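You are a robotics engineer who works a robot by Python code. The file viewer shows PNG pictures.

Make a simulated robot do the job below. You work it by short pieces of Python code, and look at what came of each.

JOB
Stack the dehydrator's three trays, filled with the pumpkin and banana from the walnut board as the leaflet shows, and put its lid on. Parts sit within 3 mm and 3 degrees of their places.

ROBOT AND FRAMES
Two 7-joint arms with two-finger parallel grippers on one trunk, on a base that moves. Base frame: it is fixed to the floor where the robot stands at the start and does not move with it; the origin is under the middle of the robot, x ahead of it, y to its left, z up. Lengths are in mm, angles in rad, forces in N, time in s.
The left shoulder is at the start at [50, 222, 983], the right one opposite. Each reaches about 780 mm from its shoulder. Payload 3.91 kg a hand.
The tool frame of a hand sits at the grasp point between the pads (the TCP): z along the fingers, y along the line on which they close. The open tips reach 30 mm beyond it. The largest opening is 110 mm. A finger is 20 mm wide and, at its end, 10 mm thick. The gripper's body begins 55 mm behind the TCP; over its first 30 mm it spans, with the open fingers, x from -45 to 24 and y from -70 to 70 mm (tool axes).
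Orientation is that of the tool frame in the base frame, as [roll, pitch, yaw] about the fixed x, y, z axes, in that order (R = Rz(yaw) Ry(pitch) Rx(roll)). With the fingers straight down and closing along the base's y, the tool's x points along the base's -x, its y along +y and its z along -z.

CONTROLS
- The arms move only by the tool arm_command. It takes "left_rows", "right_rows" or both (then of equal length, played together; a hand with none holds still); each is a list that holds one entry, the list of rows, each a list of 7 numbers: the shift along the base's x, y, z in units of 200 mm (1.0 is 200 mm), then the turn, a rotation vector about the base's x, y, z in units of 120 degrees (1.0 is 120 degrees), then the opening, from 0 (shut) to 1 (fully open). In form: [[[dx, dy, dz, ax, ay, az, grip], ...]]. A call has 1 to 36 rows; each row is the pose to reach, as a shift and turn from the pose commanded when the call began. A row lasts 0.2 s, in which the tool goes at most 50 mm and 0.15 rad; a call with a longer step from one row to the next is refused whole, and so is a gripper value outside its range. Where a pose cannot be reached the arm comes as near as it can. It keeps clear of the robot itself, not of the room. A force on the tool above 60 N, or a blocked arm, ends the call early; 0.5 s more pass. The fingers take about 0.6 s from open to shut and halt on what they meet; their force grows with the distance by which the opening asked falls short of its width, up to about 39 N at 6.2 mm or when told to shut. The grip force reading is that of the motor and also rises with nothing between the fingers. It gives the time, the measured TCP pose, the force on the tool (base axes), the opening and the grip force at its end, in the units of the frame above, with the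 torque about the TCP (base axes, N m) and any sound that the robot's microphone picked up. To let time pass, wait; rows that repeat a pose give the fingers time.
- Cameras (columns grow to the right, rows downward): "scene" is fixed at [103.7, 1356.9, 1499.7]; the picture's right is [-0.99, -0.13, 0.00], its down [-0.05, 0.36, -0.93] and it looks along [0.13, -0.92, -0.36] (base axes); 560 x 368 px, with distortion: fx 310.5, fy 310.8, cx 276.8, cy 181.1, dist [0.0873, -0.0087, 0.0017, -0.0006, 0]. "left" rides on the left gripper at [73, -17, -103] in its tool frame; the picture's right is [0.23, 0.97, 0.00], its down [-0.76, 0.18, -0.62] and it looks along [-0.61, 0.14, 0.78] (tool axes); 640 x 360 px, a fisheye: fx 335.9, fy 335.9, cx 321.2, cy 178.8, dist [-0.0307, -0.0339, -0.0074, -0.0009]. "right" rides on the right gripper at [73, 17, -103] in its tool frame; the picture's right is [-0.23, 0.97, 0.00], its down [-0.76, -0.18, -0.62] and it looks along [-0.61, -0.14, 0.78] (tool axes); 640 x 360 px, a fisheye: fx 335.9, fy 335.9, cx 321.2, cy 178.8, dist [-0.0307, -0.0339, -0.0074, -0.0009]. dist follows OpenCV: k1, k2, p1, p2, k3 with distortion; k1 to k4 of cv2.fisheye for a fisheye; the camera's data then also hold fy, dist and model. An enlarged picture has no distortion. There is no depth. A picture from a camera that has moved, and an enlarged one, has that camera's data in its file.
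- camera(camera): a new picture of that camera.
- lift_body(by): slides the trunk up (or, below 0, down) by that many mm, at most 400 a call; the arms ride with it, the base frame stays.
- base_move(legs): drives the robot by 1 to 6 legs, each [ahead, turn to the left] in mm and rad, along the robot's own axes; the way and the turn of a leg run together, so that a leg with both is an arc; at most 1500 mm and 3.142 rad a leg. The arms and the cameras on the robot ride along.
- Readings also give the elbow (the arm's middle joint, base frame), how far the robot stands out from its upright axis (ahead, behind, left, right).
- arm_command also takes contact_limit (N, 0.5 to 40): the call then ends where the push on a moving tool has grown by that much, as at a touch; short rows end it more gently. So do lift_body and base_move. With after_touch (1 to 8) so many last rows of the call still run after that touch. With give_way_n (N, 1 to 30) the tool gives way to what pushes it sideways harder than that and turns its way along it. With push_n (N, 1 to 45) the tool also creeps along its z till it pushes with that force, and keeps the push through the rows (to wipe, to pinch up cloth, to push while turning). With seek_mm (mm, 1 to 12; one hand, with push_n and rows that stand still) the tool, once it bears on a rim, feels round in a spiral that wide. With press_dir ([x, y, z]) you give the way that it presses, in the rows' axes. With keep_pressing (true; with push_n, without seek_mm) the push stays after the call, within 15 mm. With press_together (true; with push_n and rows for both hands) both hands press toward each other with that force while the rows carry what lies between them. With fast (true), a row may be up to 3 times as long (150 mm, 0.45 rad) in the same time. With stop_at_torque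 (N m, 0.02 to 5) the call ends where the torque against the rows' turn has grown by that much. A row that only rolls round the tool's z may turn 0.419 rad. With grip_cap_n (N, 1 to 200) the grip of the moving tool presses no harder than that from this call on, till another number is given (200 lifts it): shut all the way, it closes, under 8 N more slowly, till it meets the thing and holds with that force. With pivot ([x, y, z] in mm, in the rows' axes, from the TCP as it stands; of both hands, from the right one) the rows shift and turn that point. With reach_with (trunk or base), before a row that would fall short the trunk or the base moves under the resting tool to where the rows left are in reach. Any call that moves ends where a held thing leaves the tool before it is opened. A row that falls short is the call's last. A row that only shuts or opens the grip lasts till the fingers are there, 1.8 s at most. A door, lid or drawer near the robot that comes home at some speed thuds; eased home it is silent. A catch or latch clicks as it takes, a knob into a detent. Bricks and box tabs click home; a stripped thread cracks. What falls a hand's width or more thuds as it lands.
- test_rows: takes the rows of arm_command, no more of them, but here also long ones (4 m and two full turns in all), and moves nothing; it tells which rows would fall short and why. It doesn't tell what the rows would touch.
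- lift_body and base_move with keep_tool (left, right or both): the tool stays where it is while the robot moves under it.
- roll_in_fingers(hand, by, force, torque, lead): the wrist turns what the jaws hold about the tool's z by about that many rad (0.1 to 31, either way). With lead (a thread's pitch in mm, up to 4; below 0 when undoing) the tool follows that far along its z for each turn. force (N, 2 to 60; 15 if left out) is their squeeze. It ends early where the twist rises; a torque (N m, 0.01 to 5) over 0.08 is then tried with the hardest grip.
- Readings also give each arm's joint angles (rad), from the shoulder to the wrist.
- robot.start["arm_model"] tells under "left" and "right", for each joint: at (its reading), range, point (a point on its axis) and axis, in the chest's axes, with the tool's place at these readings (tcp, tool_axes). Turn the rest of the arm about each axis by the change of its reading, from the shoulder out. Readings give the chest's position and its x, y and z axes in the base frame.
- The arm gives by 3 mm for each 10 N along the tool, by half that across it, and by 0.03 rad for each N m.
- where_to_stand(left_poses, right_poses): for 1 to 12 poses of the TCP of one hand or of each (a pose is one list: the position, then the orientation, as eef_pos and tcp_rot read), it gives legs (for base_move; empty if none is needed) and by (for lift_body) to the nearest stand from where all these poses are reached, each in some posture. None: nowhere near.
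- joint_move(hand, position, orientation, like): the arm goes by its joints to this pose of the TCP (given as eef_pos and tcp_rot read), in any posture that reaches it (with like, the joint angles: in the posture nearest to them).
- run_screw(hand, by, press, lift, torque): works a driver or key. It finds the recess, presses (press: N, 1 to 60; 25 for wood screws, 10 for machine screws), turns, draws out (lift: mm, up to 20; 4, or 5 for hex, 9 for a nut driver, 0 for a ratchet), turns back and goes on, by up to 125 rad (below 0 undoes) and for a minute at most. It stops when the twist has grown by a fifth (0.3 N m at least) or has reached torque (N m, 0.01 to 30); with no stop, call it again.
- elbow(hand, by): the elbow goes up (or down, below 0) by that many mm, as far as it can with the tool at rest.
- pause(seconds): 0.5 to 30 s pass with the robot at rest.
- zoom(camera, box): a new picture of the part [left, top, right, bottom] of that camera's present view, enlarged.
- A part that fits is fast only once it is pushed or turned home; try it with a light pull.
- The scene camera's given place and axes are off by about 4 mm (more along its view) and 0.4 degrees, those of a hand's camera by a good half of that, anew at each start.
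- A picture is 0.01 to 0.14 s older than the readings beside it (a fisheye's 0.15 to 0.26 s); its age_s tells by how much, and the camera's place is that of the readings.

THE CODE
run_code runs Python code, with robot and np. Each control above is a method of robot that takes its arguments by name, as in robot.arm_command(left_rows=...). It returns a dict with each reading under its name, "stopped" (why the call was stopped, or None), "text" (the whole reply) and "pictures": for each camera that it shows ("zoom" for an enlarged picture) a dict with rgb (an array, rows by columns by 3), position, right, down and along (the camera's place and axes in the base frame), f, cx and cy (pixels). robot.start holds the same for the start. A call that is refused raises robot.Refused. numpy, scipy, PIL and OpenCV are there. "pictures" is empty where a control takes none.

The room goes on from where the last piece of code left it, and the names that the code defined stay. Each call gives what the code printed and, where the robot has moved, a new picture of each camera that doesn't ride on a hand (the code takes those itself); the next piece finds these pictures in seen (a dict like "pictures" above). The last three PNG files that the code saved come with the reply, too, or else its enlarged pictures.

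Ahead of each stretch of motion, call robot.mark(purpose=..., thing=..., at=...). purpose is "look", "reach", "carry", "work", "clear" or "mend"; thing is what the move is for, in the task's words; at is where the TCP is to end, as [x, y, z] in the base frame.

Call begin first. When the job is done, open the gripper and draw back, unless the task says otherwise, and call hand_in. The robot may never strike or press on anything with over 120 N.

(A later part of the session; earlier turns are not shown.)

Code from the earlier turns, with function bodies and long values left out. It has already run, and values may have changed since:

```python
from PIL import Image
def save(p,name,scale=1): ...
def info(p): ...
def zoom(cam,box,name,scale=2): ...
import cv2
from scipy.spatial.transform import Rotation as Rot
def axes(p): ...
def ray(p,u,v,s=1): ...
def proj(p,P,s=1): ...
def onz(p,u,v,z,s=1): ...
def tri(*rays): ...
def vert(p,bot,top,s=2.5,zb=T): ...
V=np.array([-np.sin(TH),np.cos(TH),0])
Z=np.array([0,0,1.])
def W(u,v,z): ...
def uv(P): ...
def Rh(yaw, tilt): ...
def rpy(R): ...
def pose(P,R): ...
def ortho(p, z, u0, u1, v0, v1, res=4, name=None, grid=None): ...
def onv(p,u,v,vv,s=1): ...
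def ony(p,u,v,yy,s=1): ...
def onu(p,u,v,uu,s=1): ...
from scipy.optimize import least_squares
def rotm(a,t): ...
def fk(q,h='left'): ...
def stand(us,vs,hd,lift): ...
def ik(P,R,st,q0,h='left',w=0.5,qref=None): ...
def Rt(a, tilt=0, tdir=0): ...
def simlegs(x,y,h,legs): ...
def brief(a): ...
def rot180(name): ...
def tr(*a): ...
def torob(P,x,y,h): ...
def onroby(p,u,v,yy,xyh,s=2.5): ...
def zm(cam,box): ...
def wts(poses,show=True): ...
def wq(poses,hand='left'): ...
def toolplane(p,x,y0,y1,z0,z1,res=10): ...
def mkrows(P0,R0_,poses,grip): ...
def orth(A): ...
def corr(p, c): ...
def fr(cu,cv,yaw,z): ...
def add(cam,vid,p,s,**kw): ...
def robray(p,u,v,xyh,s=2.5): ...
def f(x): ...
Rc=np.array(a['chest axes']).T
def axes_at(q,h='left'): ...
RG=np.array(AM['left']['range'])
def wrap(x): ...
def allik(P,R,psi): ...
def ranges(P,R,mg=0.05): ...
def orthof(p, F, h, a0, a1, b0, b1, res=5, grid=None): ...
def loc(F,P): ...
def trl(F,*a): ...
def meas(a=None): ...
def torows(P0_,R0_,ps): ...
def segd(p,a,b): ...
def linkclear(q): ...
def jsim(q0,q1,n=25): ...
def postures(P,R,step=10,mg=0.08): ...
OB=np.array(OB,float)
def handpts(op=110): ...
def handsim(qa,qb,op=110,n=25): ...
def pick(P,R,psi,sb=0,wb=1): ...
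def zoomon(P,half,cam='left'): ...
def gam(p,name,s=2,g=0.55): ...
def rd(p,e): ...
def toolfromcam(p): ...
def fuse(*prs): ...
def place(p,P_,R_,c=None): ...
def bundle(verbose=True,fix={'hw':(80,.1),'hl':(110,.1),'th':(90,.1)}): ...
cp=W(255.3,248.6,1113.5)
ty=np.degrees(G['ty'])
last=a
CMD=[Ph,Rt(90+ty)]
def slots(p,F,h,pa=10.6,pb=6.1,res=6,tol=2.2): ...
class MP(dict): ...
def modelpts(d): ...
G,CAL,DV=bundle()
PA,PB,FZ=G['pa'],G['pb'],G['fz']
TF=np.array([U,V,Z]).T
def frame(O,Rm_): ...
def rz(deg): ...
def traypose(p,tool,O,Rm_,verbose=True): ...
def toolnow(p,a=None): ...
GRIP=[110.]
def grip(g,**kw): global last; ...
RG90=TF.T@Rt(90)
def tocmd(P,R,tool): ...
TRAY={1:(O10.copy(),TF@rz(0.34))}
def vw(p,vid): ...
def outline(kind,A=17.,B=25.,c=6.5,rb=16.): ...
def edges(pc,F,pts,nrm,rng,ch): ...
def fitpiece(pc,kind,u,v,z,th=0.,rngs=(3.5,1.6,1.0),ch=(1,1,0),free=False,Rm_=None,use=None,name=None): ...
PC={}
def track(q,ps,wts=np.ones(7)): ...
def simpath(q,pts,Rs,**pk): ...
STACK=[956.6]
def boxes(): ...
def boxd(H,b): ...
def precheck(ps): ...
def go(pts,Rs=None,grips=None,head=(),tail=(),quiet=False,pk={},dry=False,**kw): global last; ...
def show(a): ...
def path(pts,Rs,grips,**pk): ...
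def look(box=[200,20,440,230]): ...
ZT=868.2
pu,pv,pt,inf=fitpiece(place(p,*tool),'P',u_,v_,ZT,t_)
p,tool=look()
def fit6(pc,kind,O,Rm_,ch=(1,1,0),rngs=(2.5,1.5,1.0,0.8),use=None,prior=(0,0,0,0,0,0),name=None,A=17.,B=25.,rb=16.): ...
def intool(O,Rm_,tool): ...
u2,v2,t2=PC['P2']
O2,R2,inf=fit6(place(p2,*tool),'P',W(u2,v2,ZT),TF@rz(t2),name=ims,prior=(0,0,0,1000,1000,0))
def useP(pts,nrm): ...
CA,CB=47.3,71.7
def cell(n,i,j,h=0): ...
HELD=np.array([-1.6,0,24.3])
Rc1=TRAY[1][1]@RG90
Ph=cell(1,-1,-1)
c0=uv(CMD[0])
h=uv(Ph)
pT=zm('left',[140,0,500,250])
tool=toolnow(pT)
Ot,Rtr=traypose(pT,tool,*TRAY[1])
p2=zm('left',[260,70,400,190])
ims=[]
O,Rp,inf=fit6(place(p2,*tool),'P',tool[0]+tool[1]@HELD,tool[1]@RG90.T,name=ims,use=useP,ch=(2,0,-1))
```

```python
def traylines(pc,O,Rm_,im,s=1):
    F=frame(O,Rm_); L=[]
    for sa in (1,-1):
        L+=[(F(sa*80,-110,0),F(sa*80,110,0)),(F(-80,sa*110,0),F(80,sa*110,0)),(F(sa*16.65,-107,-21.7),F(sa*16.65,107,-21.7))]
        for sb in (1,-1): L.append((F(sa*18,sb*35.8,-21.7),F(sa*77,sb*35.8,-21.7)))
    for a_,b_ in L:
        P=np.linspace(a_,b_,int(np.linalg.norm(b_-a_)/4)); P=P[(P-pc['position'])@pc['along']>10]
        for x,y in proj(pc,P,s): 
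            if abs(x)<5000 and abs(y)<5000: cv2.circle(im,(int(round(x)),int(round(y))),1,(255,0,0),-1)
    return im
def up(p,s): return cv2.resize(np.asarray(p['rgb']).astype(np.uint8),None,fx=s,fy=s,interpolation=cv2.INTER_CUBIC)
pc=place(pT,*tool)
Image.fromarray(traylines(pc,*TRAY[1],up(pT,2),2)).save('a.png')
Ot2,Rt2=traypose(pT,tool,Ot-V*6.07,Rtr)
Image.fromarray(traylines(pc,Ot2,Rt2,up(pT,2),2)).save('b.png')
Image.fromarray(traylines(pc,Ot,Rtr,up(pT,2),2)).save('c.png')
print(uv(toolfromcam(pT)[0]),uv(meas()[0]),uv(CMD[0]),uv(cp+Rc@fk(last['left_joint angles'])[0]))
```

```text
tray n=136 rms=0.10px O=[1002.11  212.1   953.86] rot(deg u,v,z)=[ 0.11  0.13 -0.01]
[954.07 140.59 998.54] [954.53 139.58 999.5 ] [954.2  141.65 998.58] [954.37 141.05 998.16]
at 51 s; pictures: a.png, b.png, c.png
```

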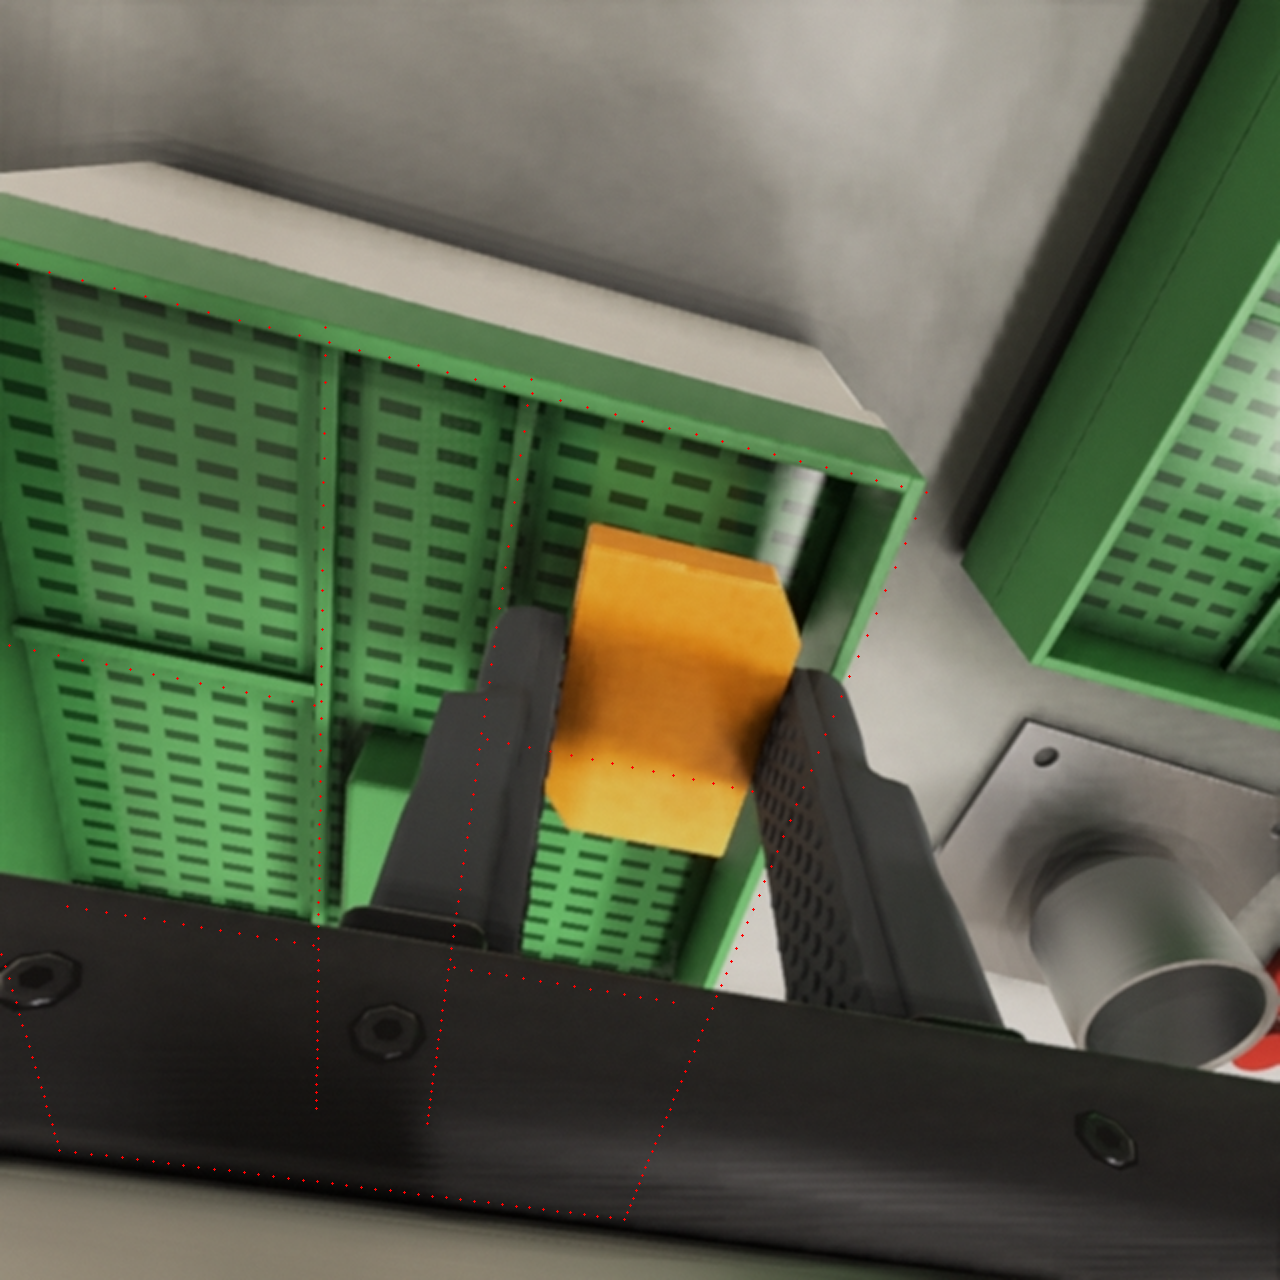

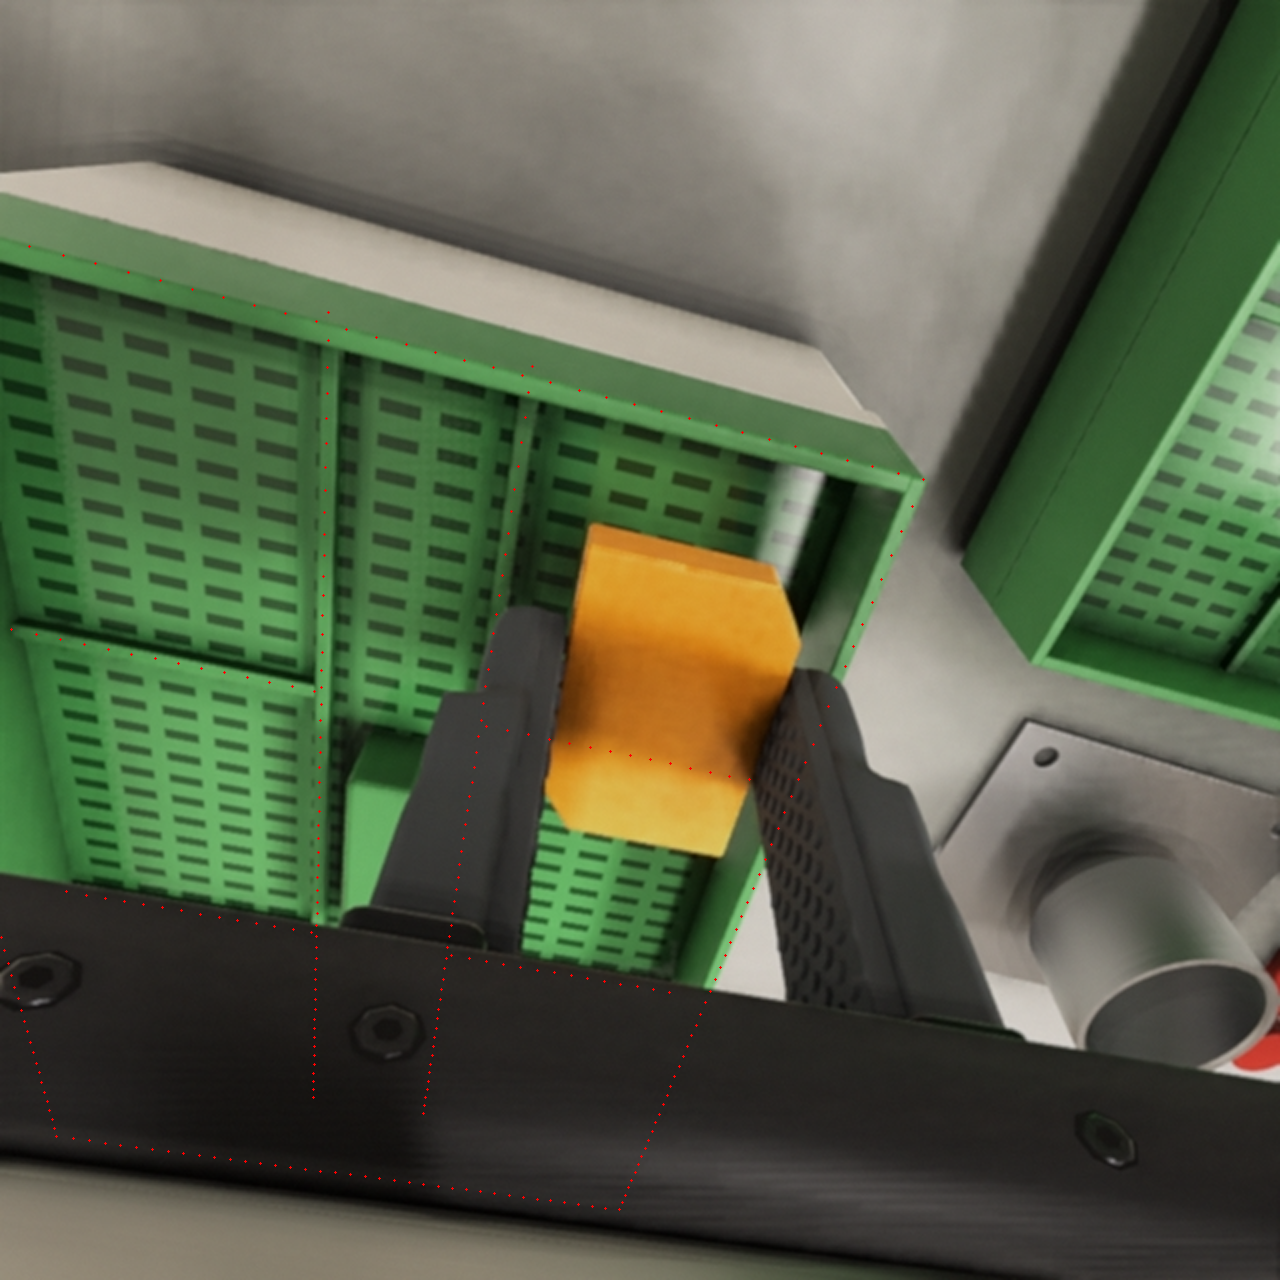

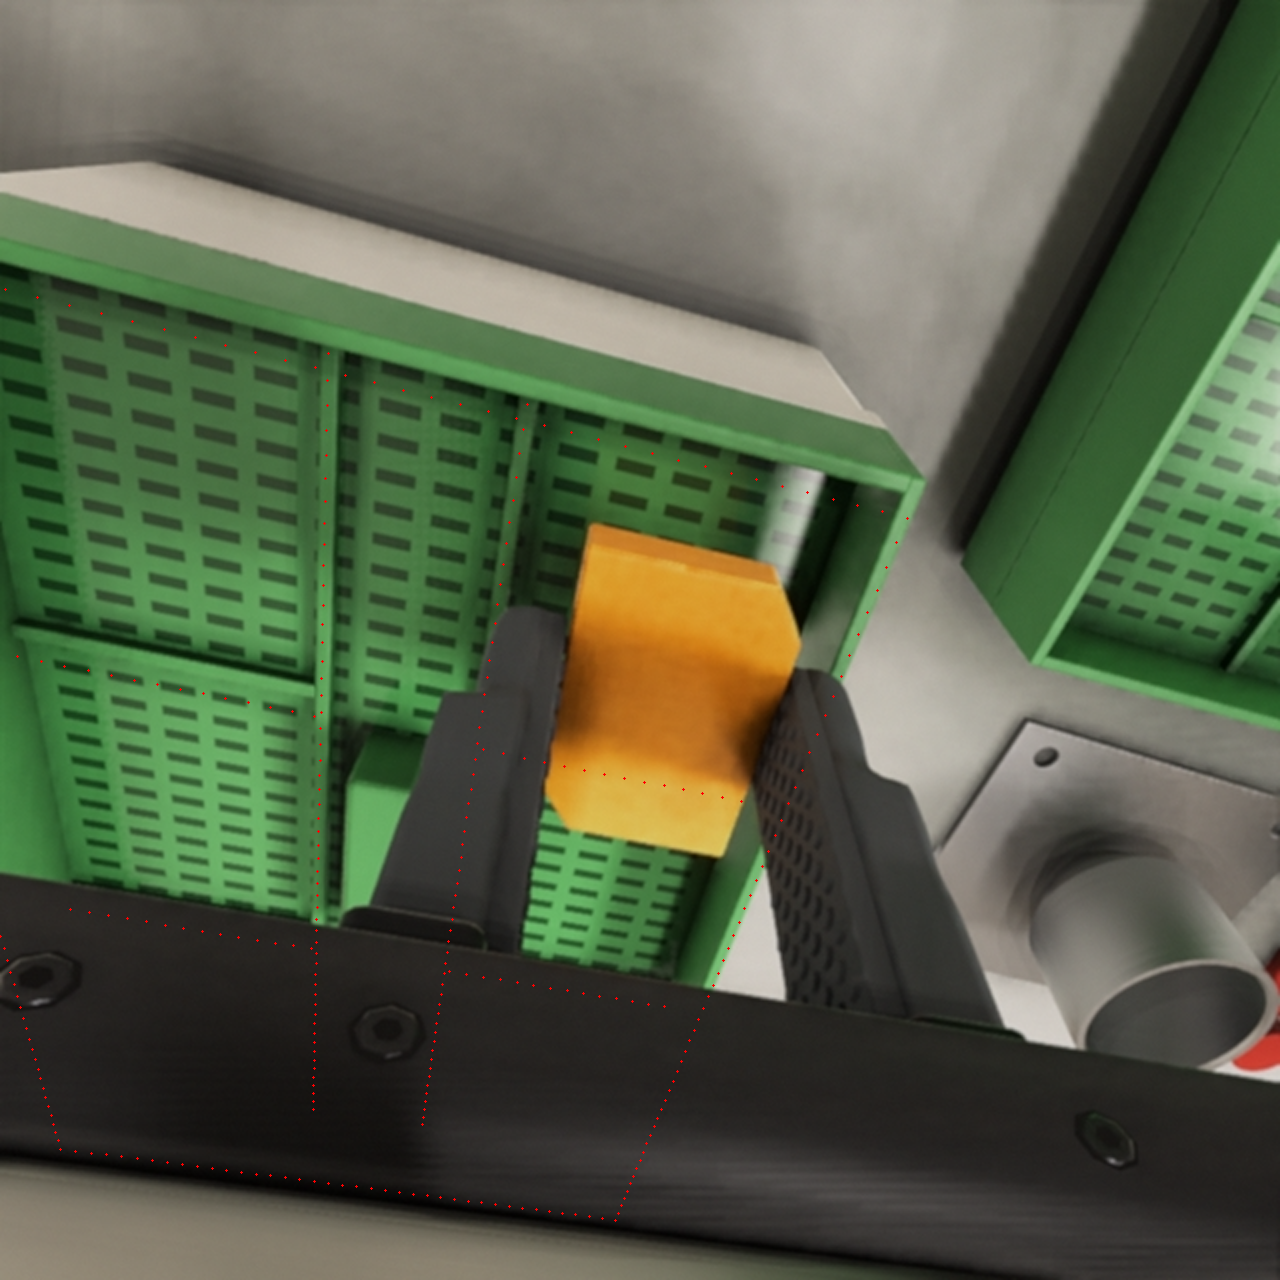

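```python
pT2=zm('left',[140,0,500,250]); tool2=toolnow(pT2); print(uv(tool2[0]),pT2['age_s'],pT['age_s'])
Ot3,Rt3=traypose(pT2,tool2,Ot2,Rt2)
zs2=zm('scene',[112,150,182,205]); save(zs2,'b.png',2.5)
# the spare trays as a second reference
pS=zm('left',[400,0,620,200]); Os,Rs_=traypose(pS,tool2,W(G['tu'],G['tv'],G['tz']-32),TF@rz(ty))
Image.fromarray(traylines(place(pS,*tool2),Os,Rs_,up(pS,2),2)).save('a.png')
```

```text
[954.3  140.08 999.02] 0.158 0.158
  tray n=137 rms=0.10px O=[1002.11  212.1   953.85] rot(deg u,v,z)=[ 0.11  0.13 -0.01]
  tray n=269 rms=0.15px O=[783.84  35.55 912.1 ] rot(deg u,v,z)=[-0.    0.13 -1.74]
at 51 s; pictures: b.png, a.png
```

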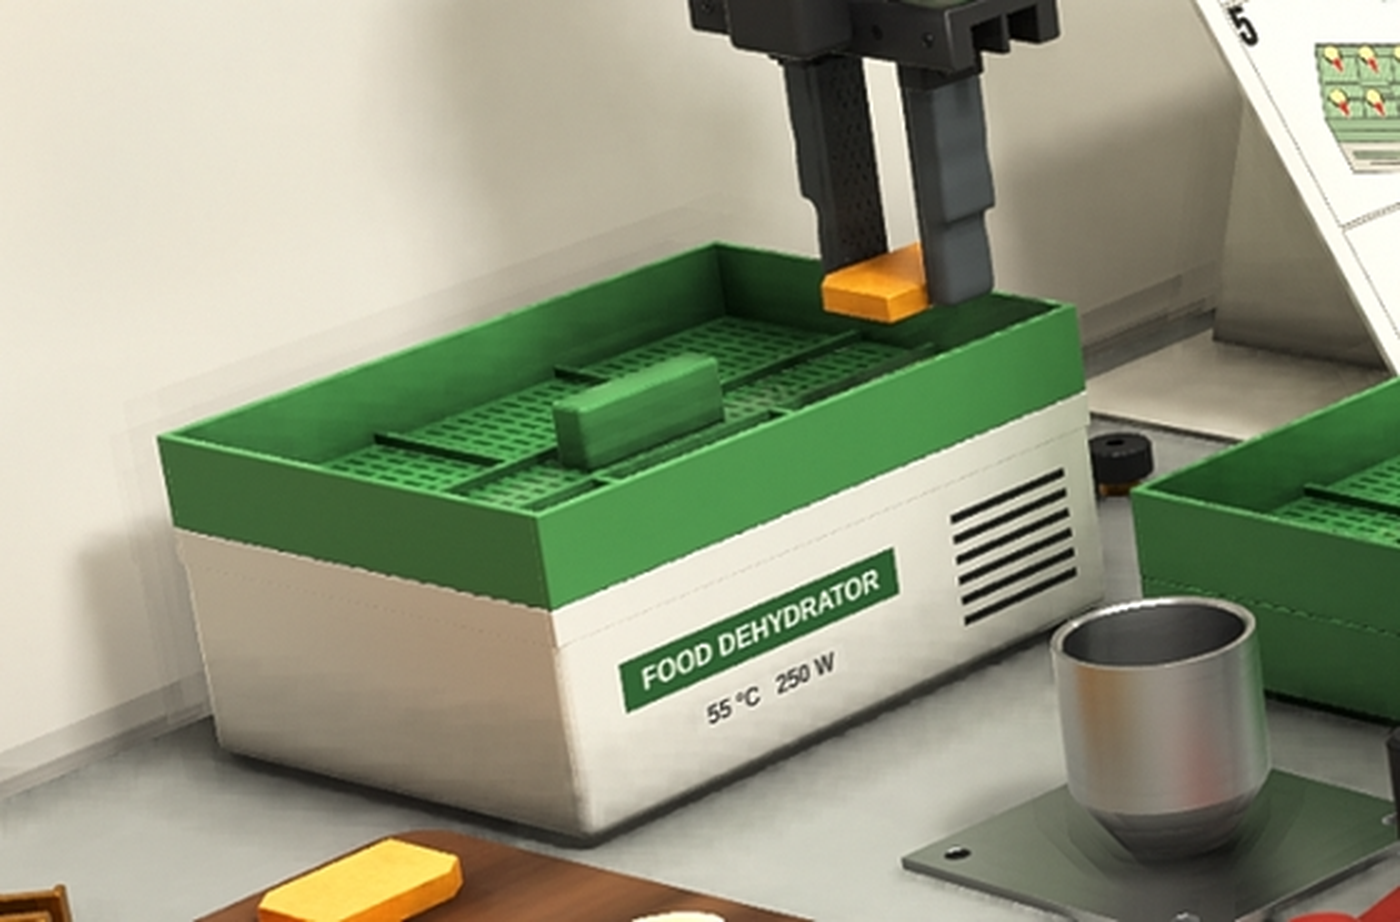

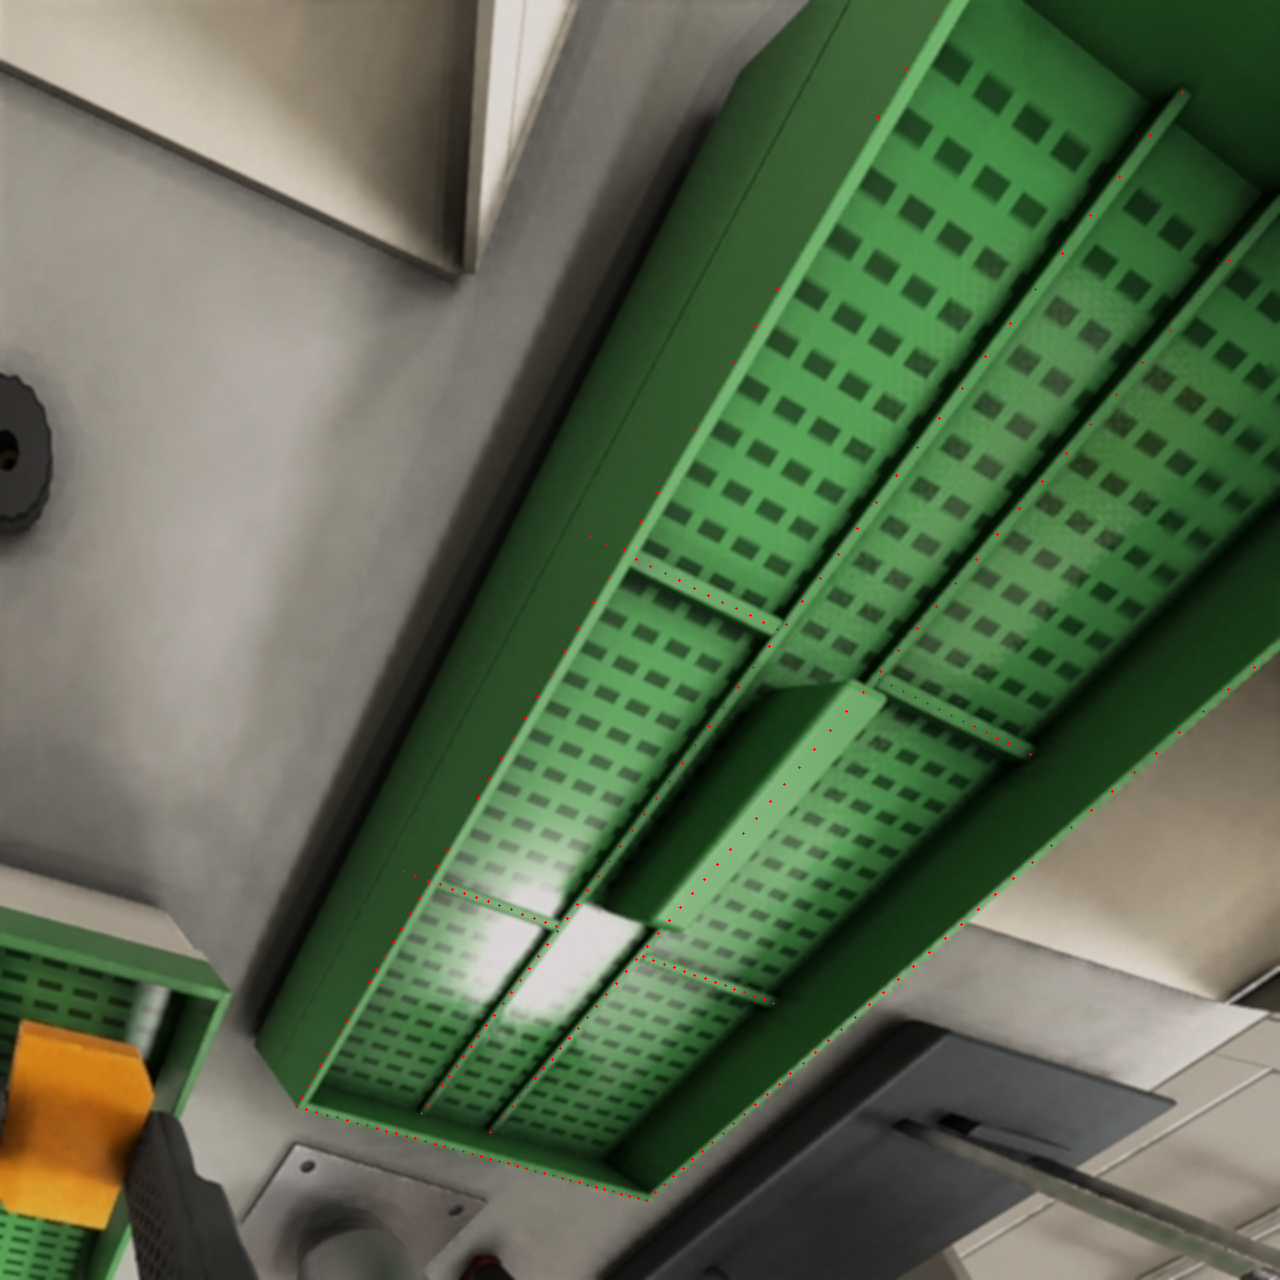

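```python
last=robot.pause(seconds=0.5); show(last)
pT2=zm('left',[140,0,500,250]); tool=toolnow(pT2); print(uv(tool[0]-CMD[0]),pT2['age_s'])
Ot3,Rt3=traypose(pT2,tool,Ot2,Rt2)
```

```text
t=51.7 stop=None tcp=[954.37 140.05 999.7 ] yaw=90.26 lean=[ 0.09 -0.11] F=[-1.1   0.49 -0.4 ] open=33.7 gf=4.2 q=[ 2.24  0.55  1.72  1.33 -2.27 -1.27  1.26] el=[ 682.   70. 1265.] cz=1114.9
[-0.04 -1.11  0.62] 0.17
  tray n=135 rms=0.10px O=[1001.62  212.86  955.95] rot(deg u,v,z)=[-0.02  0.07  0.33]
at 52 s; pictures: scene, 166_zoom.png
```

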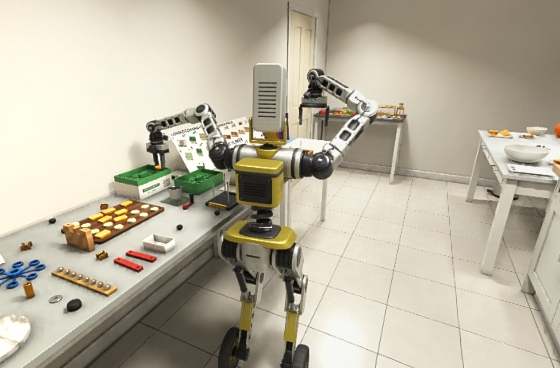

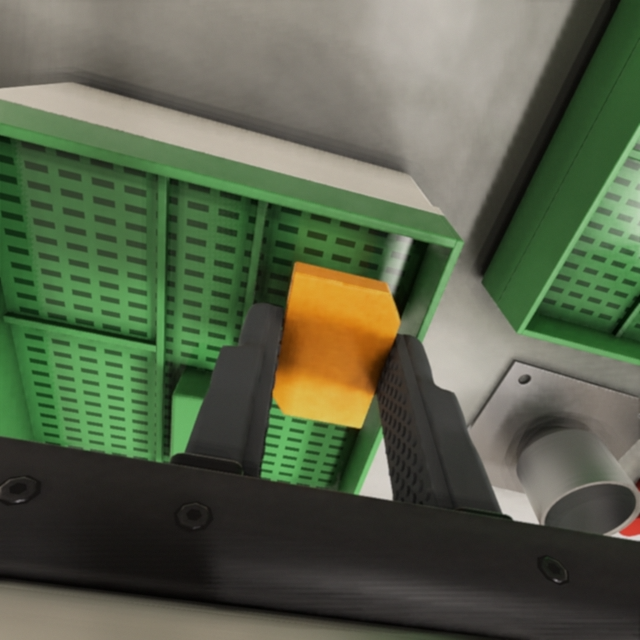

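```python
def cellin(O,R,i,j,h=0): return O+R@np.array([i*CA,j*CB,FZ+h])
HELD=np.array([-0.9,0,0]); Rreal=Rt3@RG90; Preal=cellin(Ot3,Rt3,-1,-1,30.7)-Rreal@HELD
Pc,Rcm=tocmd(Preal,Rreal,tool); print(uv(Pc))
a=go([Pc+Z*28,Pc+Z*7],[Rcm,Rcm],pk=dict(blend=5,vmax=14,acc=8))
a=go([Pc],pk=dict(vmax=1.5,acc=1.5),contact_limit=2.5)
last=robot.pause(seconds=0.5); show(last)
pT=zm('left',[140,0,500,250]); tool=toolnow(pT); Ot,Rtr=traypose(pT,tool,Ot3,Rt3); save(pT,'a.png',2)
print('tool in tray',Rtr.T@(tool[0]-Ot),'above floor',(Rtr.T@(tool[0]-Ot))[2]-FZ)
```

```text
[954.78 141.1  960.8 ]
  rows 4 j5 margin 0.59 links 79 hand stack 11
t=52.9 stop=None tcp=[953.75 140.69 968.2 ] yaw=90.26 lean=[ 0.09 -0.11] F=[-1.17  0.04 -0.8 ] open=33.7 gf=4.1 q=[ 2.2   0.58  1.78  1.34 -2.25 -1.2   1.25] el=[ 688.   66. 1252.] cz=1114.3
Traceback (most recent call last):
  File "code62", line 6, in <module>
    a=go([Pc],pk=dict(vmax=1.5,acc=1.5),contact_limit=2.5)
  File "code53", line 20, in go
    s=precheck([(P,R,max(g,14)) for P,R,g in ps]); rows=torows(CMD[0],CMD[1],ps)
  File "code53", line 13, in precheck
    if mg.min()<0.03 or lc<18 or d[k]<6: raise RuntimeError(s)
                                         ^^^^^^^^^^^^^^^^^^^^^
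RuntimeError: rows 6 j5 margin 0.61 links 79 hand stack 4
at 53 s; pictures: scene
```

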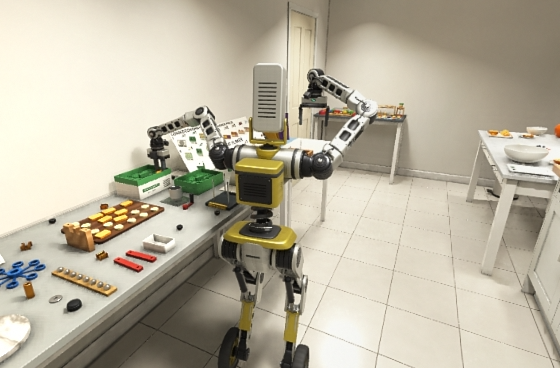

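```python
def precheck(ps):
    Q=track(last['left_joint angles'],[(p[0],p[1]) for p in ps]); mg=np.minimum(Q-RG[:,0],RG[:,1]-Q).min(0)
    lc=min(linkclear(q)[0] for q in Q); d={}
    for P,R,g in ps:
        H=uv(P+handpts(g)[12:]@R.T)
        for k,b in boxes().items(): d[k]=min(d.get(k,1e9),boxd(H,b))
        d['leaflet']=min(d.get('leaflet',1e9),np.linalg.norm(uv(P+handpts(g)@R.T)[:,None]-OB[None],axis=2).min())
    k=min(d,key=d.get); s=f"rows {len(ps)} j{mg.argmin()+1} margin {mg.min():.2f} links {lc:.0f} hand {k} {d[k]:.0f}"
    if mg.min()<0.03 or lc<18 or d[k]<6: raise RuntimeError(s)
    return s
def handpts(op=110):
    h=op/2
    return np.array([[x,y,30] for x in (-12,12) for y in (-h-10,h+10)]+[[x,y,z] for z in (2,-55) for x in (-12,12) for y in (-h-16,h+16)]+[[x,y,z] for x in (-24,24) for y in (-59,59) for z in (-55,-100)]+[[-45,y,z] for y in (-22,22) for z in (-55,-100)]+[[x,y,z] for x in (55,98) for y in (-38,2) for z in (-88,-130)],float)
a=go([Pc],pk=dict(vmax=1.5,acc=1.5),contact_limit=2.5)
last=robot.pause(seconds=0.5); show(last)
pT=zm('left',[140,0,500,250]); tool=toolnow(pT); Ot,Rtr=traypose(pT,tool,Ot3,Rt3); save(pT,'a.png',2)
print('tool in tray',Rtr.T@(tool[0]-Ot),'above floor',(Rtr.T@(tool[0]-Ot))[2]-FZ)
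```

```text
rows 6 j5 margin 0.61 links 79 hand stack 59
t=54.7 stop=stopped in row 6 (left hand): the force on the tool changed by as much as was asked; the commanded pose now lies on the row's line, as far along as the tool got tcp=[955.46 141.24 962.7 ] yaw=90.26 lean=[0.09 0.  ] F=[-0.28  0.22  0.7 ] open=33.7 gf=4.5 q=[ 2.19  0.58  1.79  1.35 -2.24 -1.19  1.25] el=[ 692.   68. 1251.] cz=1114.3
t=55.2 stop=None tcp=[955.46 141.24 962.7 ] yaw=90.26 lean=[0.09 0.  ] F=[ 0.12 -0.7  -0.3 ] open=33.7 gf=3.8 q=[ 2.19  0.58  1.79  1.35 -2.24 -1.19  1.25] el=[ 692.   68. 1251.] cz=1114.3
  tray n=74 rms=0.12px O=[1002.61  213.39  956.11] rot(deg u,v,z)=[-0.02  0.03  0.29]
tool in tray [-47.72 -71.81   6.77] above floor 32.077353941071095
at 55 s; pictures: scene, a.png
```

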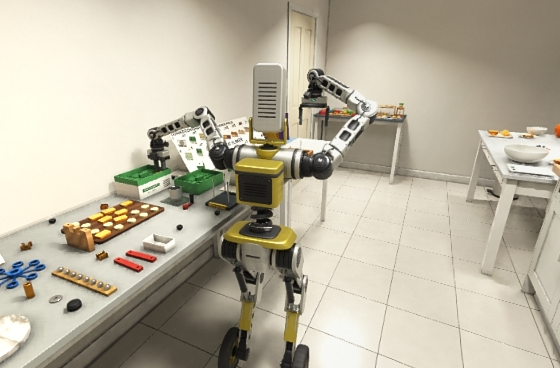

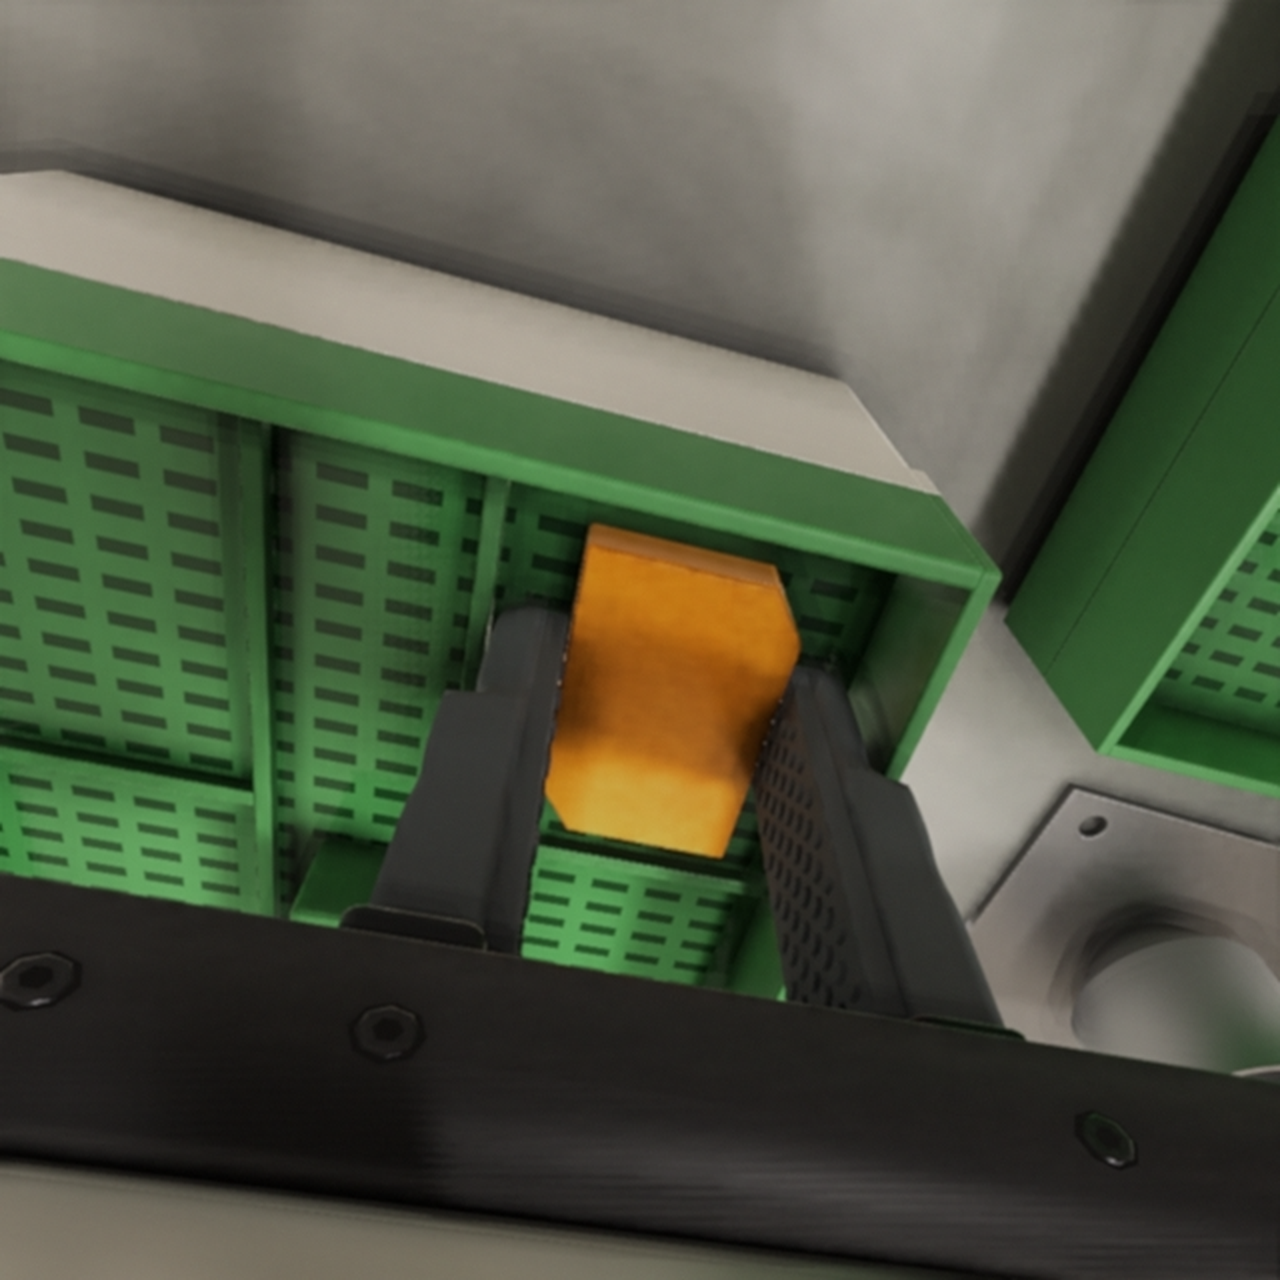

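```python
def nearend(p,tool,zb):
    """x of a held pumpkin's middle in the tool frame, from the lower edge of its end that faces the camera"""
    pc=place(p,np.zeros(3),np.eye(3)); F=lambda a,b,h=0: np.array([a,b,zb],float)
    ys=np.arange(-13,9,1.5); pts=np.c_[np.full(len(ys),25.),ys]; nrm=np.tile([1.,0],(len(ys),1))
    rgb=np.asarray(p['rgb']).astype(np.float32); pc=dict(pc); sc=(rgb[...,0]-rgb[...,1])/(rgb.sum(2)+30)*400; pc['rgb']=np.dstack([sc]*3)
    off,st=edges(pc,F,pts,nrm,4,(1,0,0)); k=np.polyfit(ys,off,1)
    return float(np.median(off-k[0]*ys)),float(np.degrees(k[0])),float(np.std(off-np.polyval(k,ys)))
p2=zm('left',[260,70,400,190]); print('x in tool',nearend(p2,tool,32.1))
ims=[]
for zt_ in (23.1,24.1):
    O,Rp,inf=fit6(place(p2,*tool),'P',tool[0]+tool[1]@np.array([-0.9,0,zt_]),tool[1]@RG90.T,name=ims,use=useP,ch=(2,0,-1),prior=(0,0,100,1000,1000,0)); print(inf,intool(O,Rp,tool),'in tray',Rtr.T@(O-Ot))
Image.fromarray(np.hstack(ims)).save('b.png')
CMD[:]=[Pc+Z*1.3,Rcm]
robot.mark(purpose='clear',thing='pumpkin piece',at=list(map(float,CMD[0])))
grip(37.4)
pT=zm('left',[260,70,400,190]); save(pT,'a.png',1.5)
```

```text
x in tool (-1.0000000000000142, 1.2852774171318654e-15, 1.66162967242209e-16)
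n=35/40 rms=0.20 (array([-0.94, -0.07, 23.1 ]), array([-0.  , -0.  ,  0.12])) in tray [-47.6  -70.85 -16.33]
n=37/40 rms=0.09 (array([-1.68,  0.08, 24.1 ]), array([-0.  ,  0.  ,  0.32])) in tray [-47.74 -70.12 -17.33]
t=55.8 stop=None tcp=[955.37 141.21 962.7 ] yaw=90.26 lean=[0.09 0.  ] F=[-0.76 -0.24  0.2 ] open=37.6 gf=0.1 q=[ 2.19  0.58  1.79  1.35 -2.24 -1.19  1.25] el=[ 692.   68. 1251.] cz=1114.3
at 56 s; pictures: scene, b.png, a.png
```

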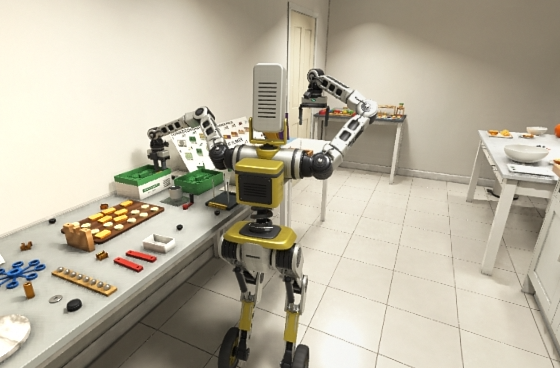

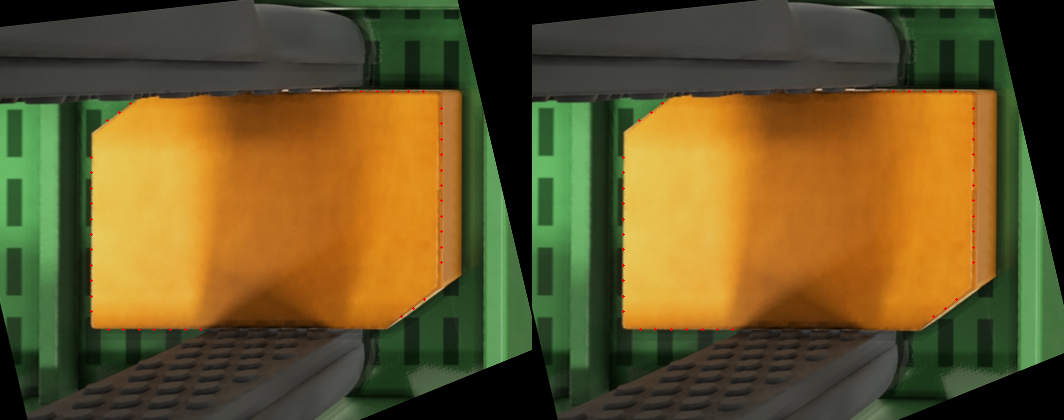

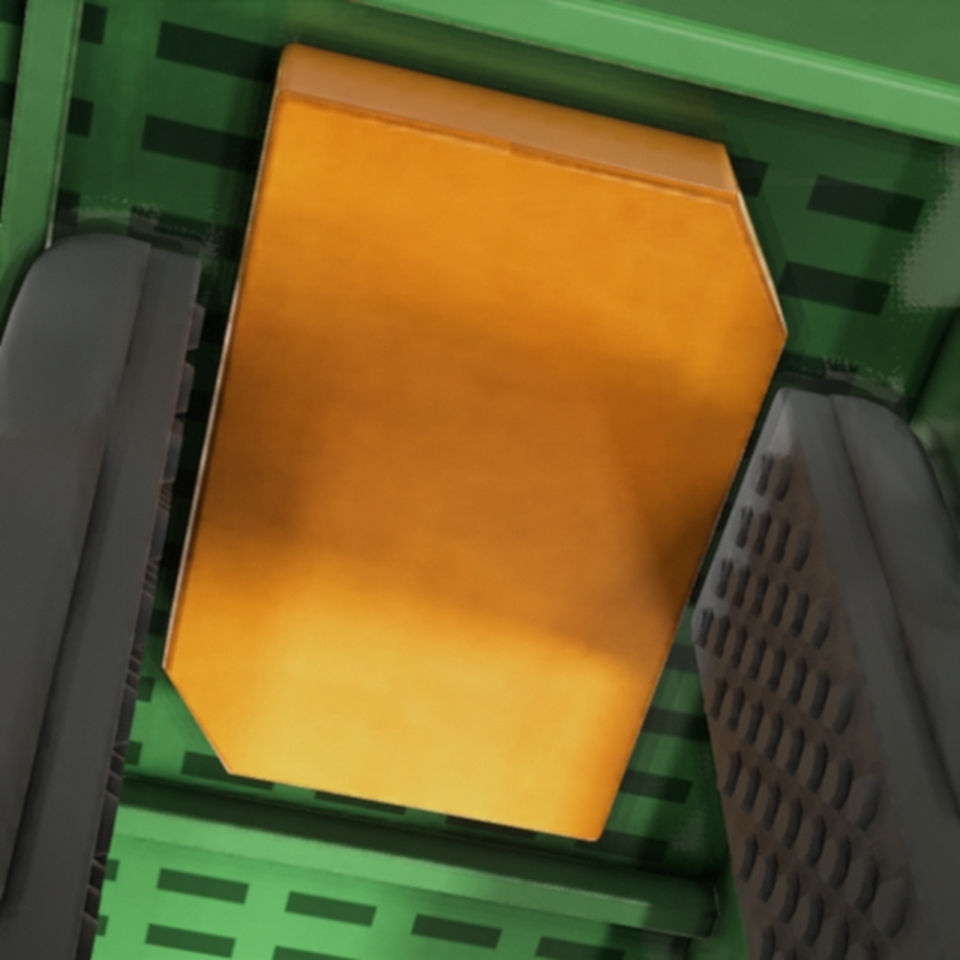

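```python
ZB=861.1; ZT=870.1; GZ=32.6
TRAY[1]=(W(1001.8,213.3,956.1),TF@rz(0.32))
def eased(ps,P0_,R0_):
    prev=ps[-2] if len(ps)>1 else (P0_,R0_,ps[-1][2]); P,R,g=ps[-1]; d=prev[0]-P; w=Rot.from_matrix(prev[1]@R.T).as_rotvec()
    return ps[:-1]+[(P+d*k,Rot.from_rotvec(w*k).as_matrix()@R,g) for k in (0.25,0.04,0)]
def go(pts,Rs=None,grips=None,head=(),tail=(),quiet=False,pk={},dry=False,ease=False,**kw):
    global last
    n=len(pts); Rs=Rs or [CMD[1]]*n; g0=head[-1] if len(head) else GRIP[0]; grips=grips or [g0]*n
    ps=path([CMD[0]]+list(pts),[CMD[1]]+list(Rs),[g0]+list(grips),**pk)
    if ease: ps=eased(ps,*CMD)
    ps=[(CMD[0],CMD[1],g) for g in head]+ps
    for g in tail: ps.append((ps[-1][0],ps[-1][1],g))
    s=precheck([(P,R,max(g,34)) for P,R,g in ps]); rows=torows(CMD[0],CMD[1],ps)
    t=robot.test_rows(left_rows=[rows])['text']
    if 'every row is in reach' not in t: raise RuntimeError(t)
    if dry: print(s); print(np.array([np.r_[uv(p[0]),p[2]] for p in ps])); return
    a=robot.arm_command(left_rows=[rows],**kw); last=a
    if a['stopped']: CMD[:]=meas(a)
    else: CMD[:]=[ps[-1][0],ps[-1][1]]
    GRIP[0]=ps[-1][2]
    if not quiet: print(' ',s); show(a)
    return a
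def fl(P): return list(map(float,P))
NAME={'P':'pumpkin piece','B':'banana slice'}; OPEN={'P':43,'B':42}
def ptool(k):
    u_,v_,t_=PC[k]; return Rt(90+t_) if k not in TILT else Rt(90,*TILT[k])
TILT={}
def tool_est(p):
    t=fuse(toolfromcam(p),meas(),tuple(CMD)); return t
def to_piece(k,psi=None):
    global last
    u_,v_,t_=PC[k]; R_=ptool(k); zt=STACK[0]+48; c0=uv(CMD[0]); G_=W(u_,v_,ZB+2.5)-R_[:,2]*30
    robot.mark(purpose='reach',thing=NAME[k[0]],at=fl(G_)); g=uv(G_)
    up_=CMD[0]+Z*(zt+4-c0[2])
    if psi is None:
        # come down only once the fingers are past the stack
        zh=938. if v_>440 or u_<850 or STACK[0]<960 else STACK[0]-18
        far=np.hypot(max(0,921-u_),max(0,v_-325))
        a=go([up_,W(g[0],g[1],zt),W(g[0],g[1],zh)],[CMD[1],R_,R_],[GRIP[0],OPEN[k[0]],OPEN[k[0]]],pk=dict(blend=[16,float(np.clip(far-30,25,110))],vmax=44,acc=13),ease=True,grip_cap_n=5)
    else:
        a=go([up_],pk=dict(vmax=25,acc=13),grip_cap_n=5); assert not a['stopped']
        Ph=W(g[0],g[1],zt); q=pick(Ph,R_,psi); qa=np.array(last['left_joint angles']); r_=jsim(qa,q)[0]; hs=handsim(qa,q,43); print('  ',r_,hs); assert r_['clear']>25 and hs['zmin']>STACK[0]+8
        a=robot.joint_move(hand='left',position=fl(Ph),orientation=rpy(R_),like=fl(q)); last=a; CMD[:]=[Ph,R_]; show(a)
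    assert not a['stopped']
    return see_piece(k)
SEEN={}
def see_piece(k,ims=None):
    u_,v_,t_=PC[k]; p=zoomon([W(u_+a_,v_+b_,ZT) for a_ in (-30,30) for b_ in (-35,35)],4); tool=tool_est(p); print('  tool-cmd',uv(tool[0]-CMD[0]))
    ims=[]; pu,pv,pt,inf=fitpiece(place(p,*tool),k[0],u_,v_,ZT if k[0]=='P' else ZTB,t_,name=ims,free=(k[0]=='B')); print(f'  {k} at {pu:.2f} {pv:.2f} {pt:.2f}',inf)
    SEEN[k]=(pu,pv,pt if k[0]=='P' else 0.,tool,ims[0]); assert inf['n']>0.6*inf['of'] and np.hypot(pu-u_,pv-v_)<4
    return SEEN[k]
ZTB=870.6
def grasp(k):
    pu,pv,pt,tool,_=SEEN[k]; R_=Rt(90+pt) if k not in TILT else ptool(k)
    Pg,Rg=tocmd(W(pu,pv,ZB+GZ),R_,tool)
    a=go([Pg+Z*14,Pg],[Rg,Rg],[OPEN[k[0]]]*2,tail=[0],pk=dict(vmax=20 if CMD[0][2]<960 else 34,acc=10),grip_cap_n=5)
    assert not a['stopped'] and 29<a['left_opening']<36, a['left_opening']
    return a['left_opening']
to_piece('P2'); Image.fromarray(SEEN['P2'][4]).save('b.png')
l_=robot.camera(camera='left')['pictures']['left']; save(l_,'a.png',2)
```

```text
rows 14 j1 margin 0.31 links 80 hand stack 61
t=59.0 stop=None tcp=[925.36 398.56 939.9 ] yaw=89.68 lean=[-0.15  0.  ] F=[-0.98  0.11  0.3 ] open=42.7 gf=0.0 q=[ 2.57  0.99  1.28  1.4  -2.22 -1.13  0.66] el=[ 750.  203. 1242.] cz=1114.6
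  tool-cmd [-0.22 -0.31  0.87]
  P2 at 924.67 396.46 -0.19 {'n': 58, 'of': 58, 'rms': 0.03, 'grow': array([-0.  , -0.11])}
at 59 s; pictures: scene, b.png, a.png
```

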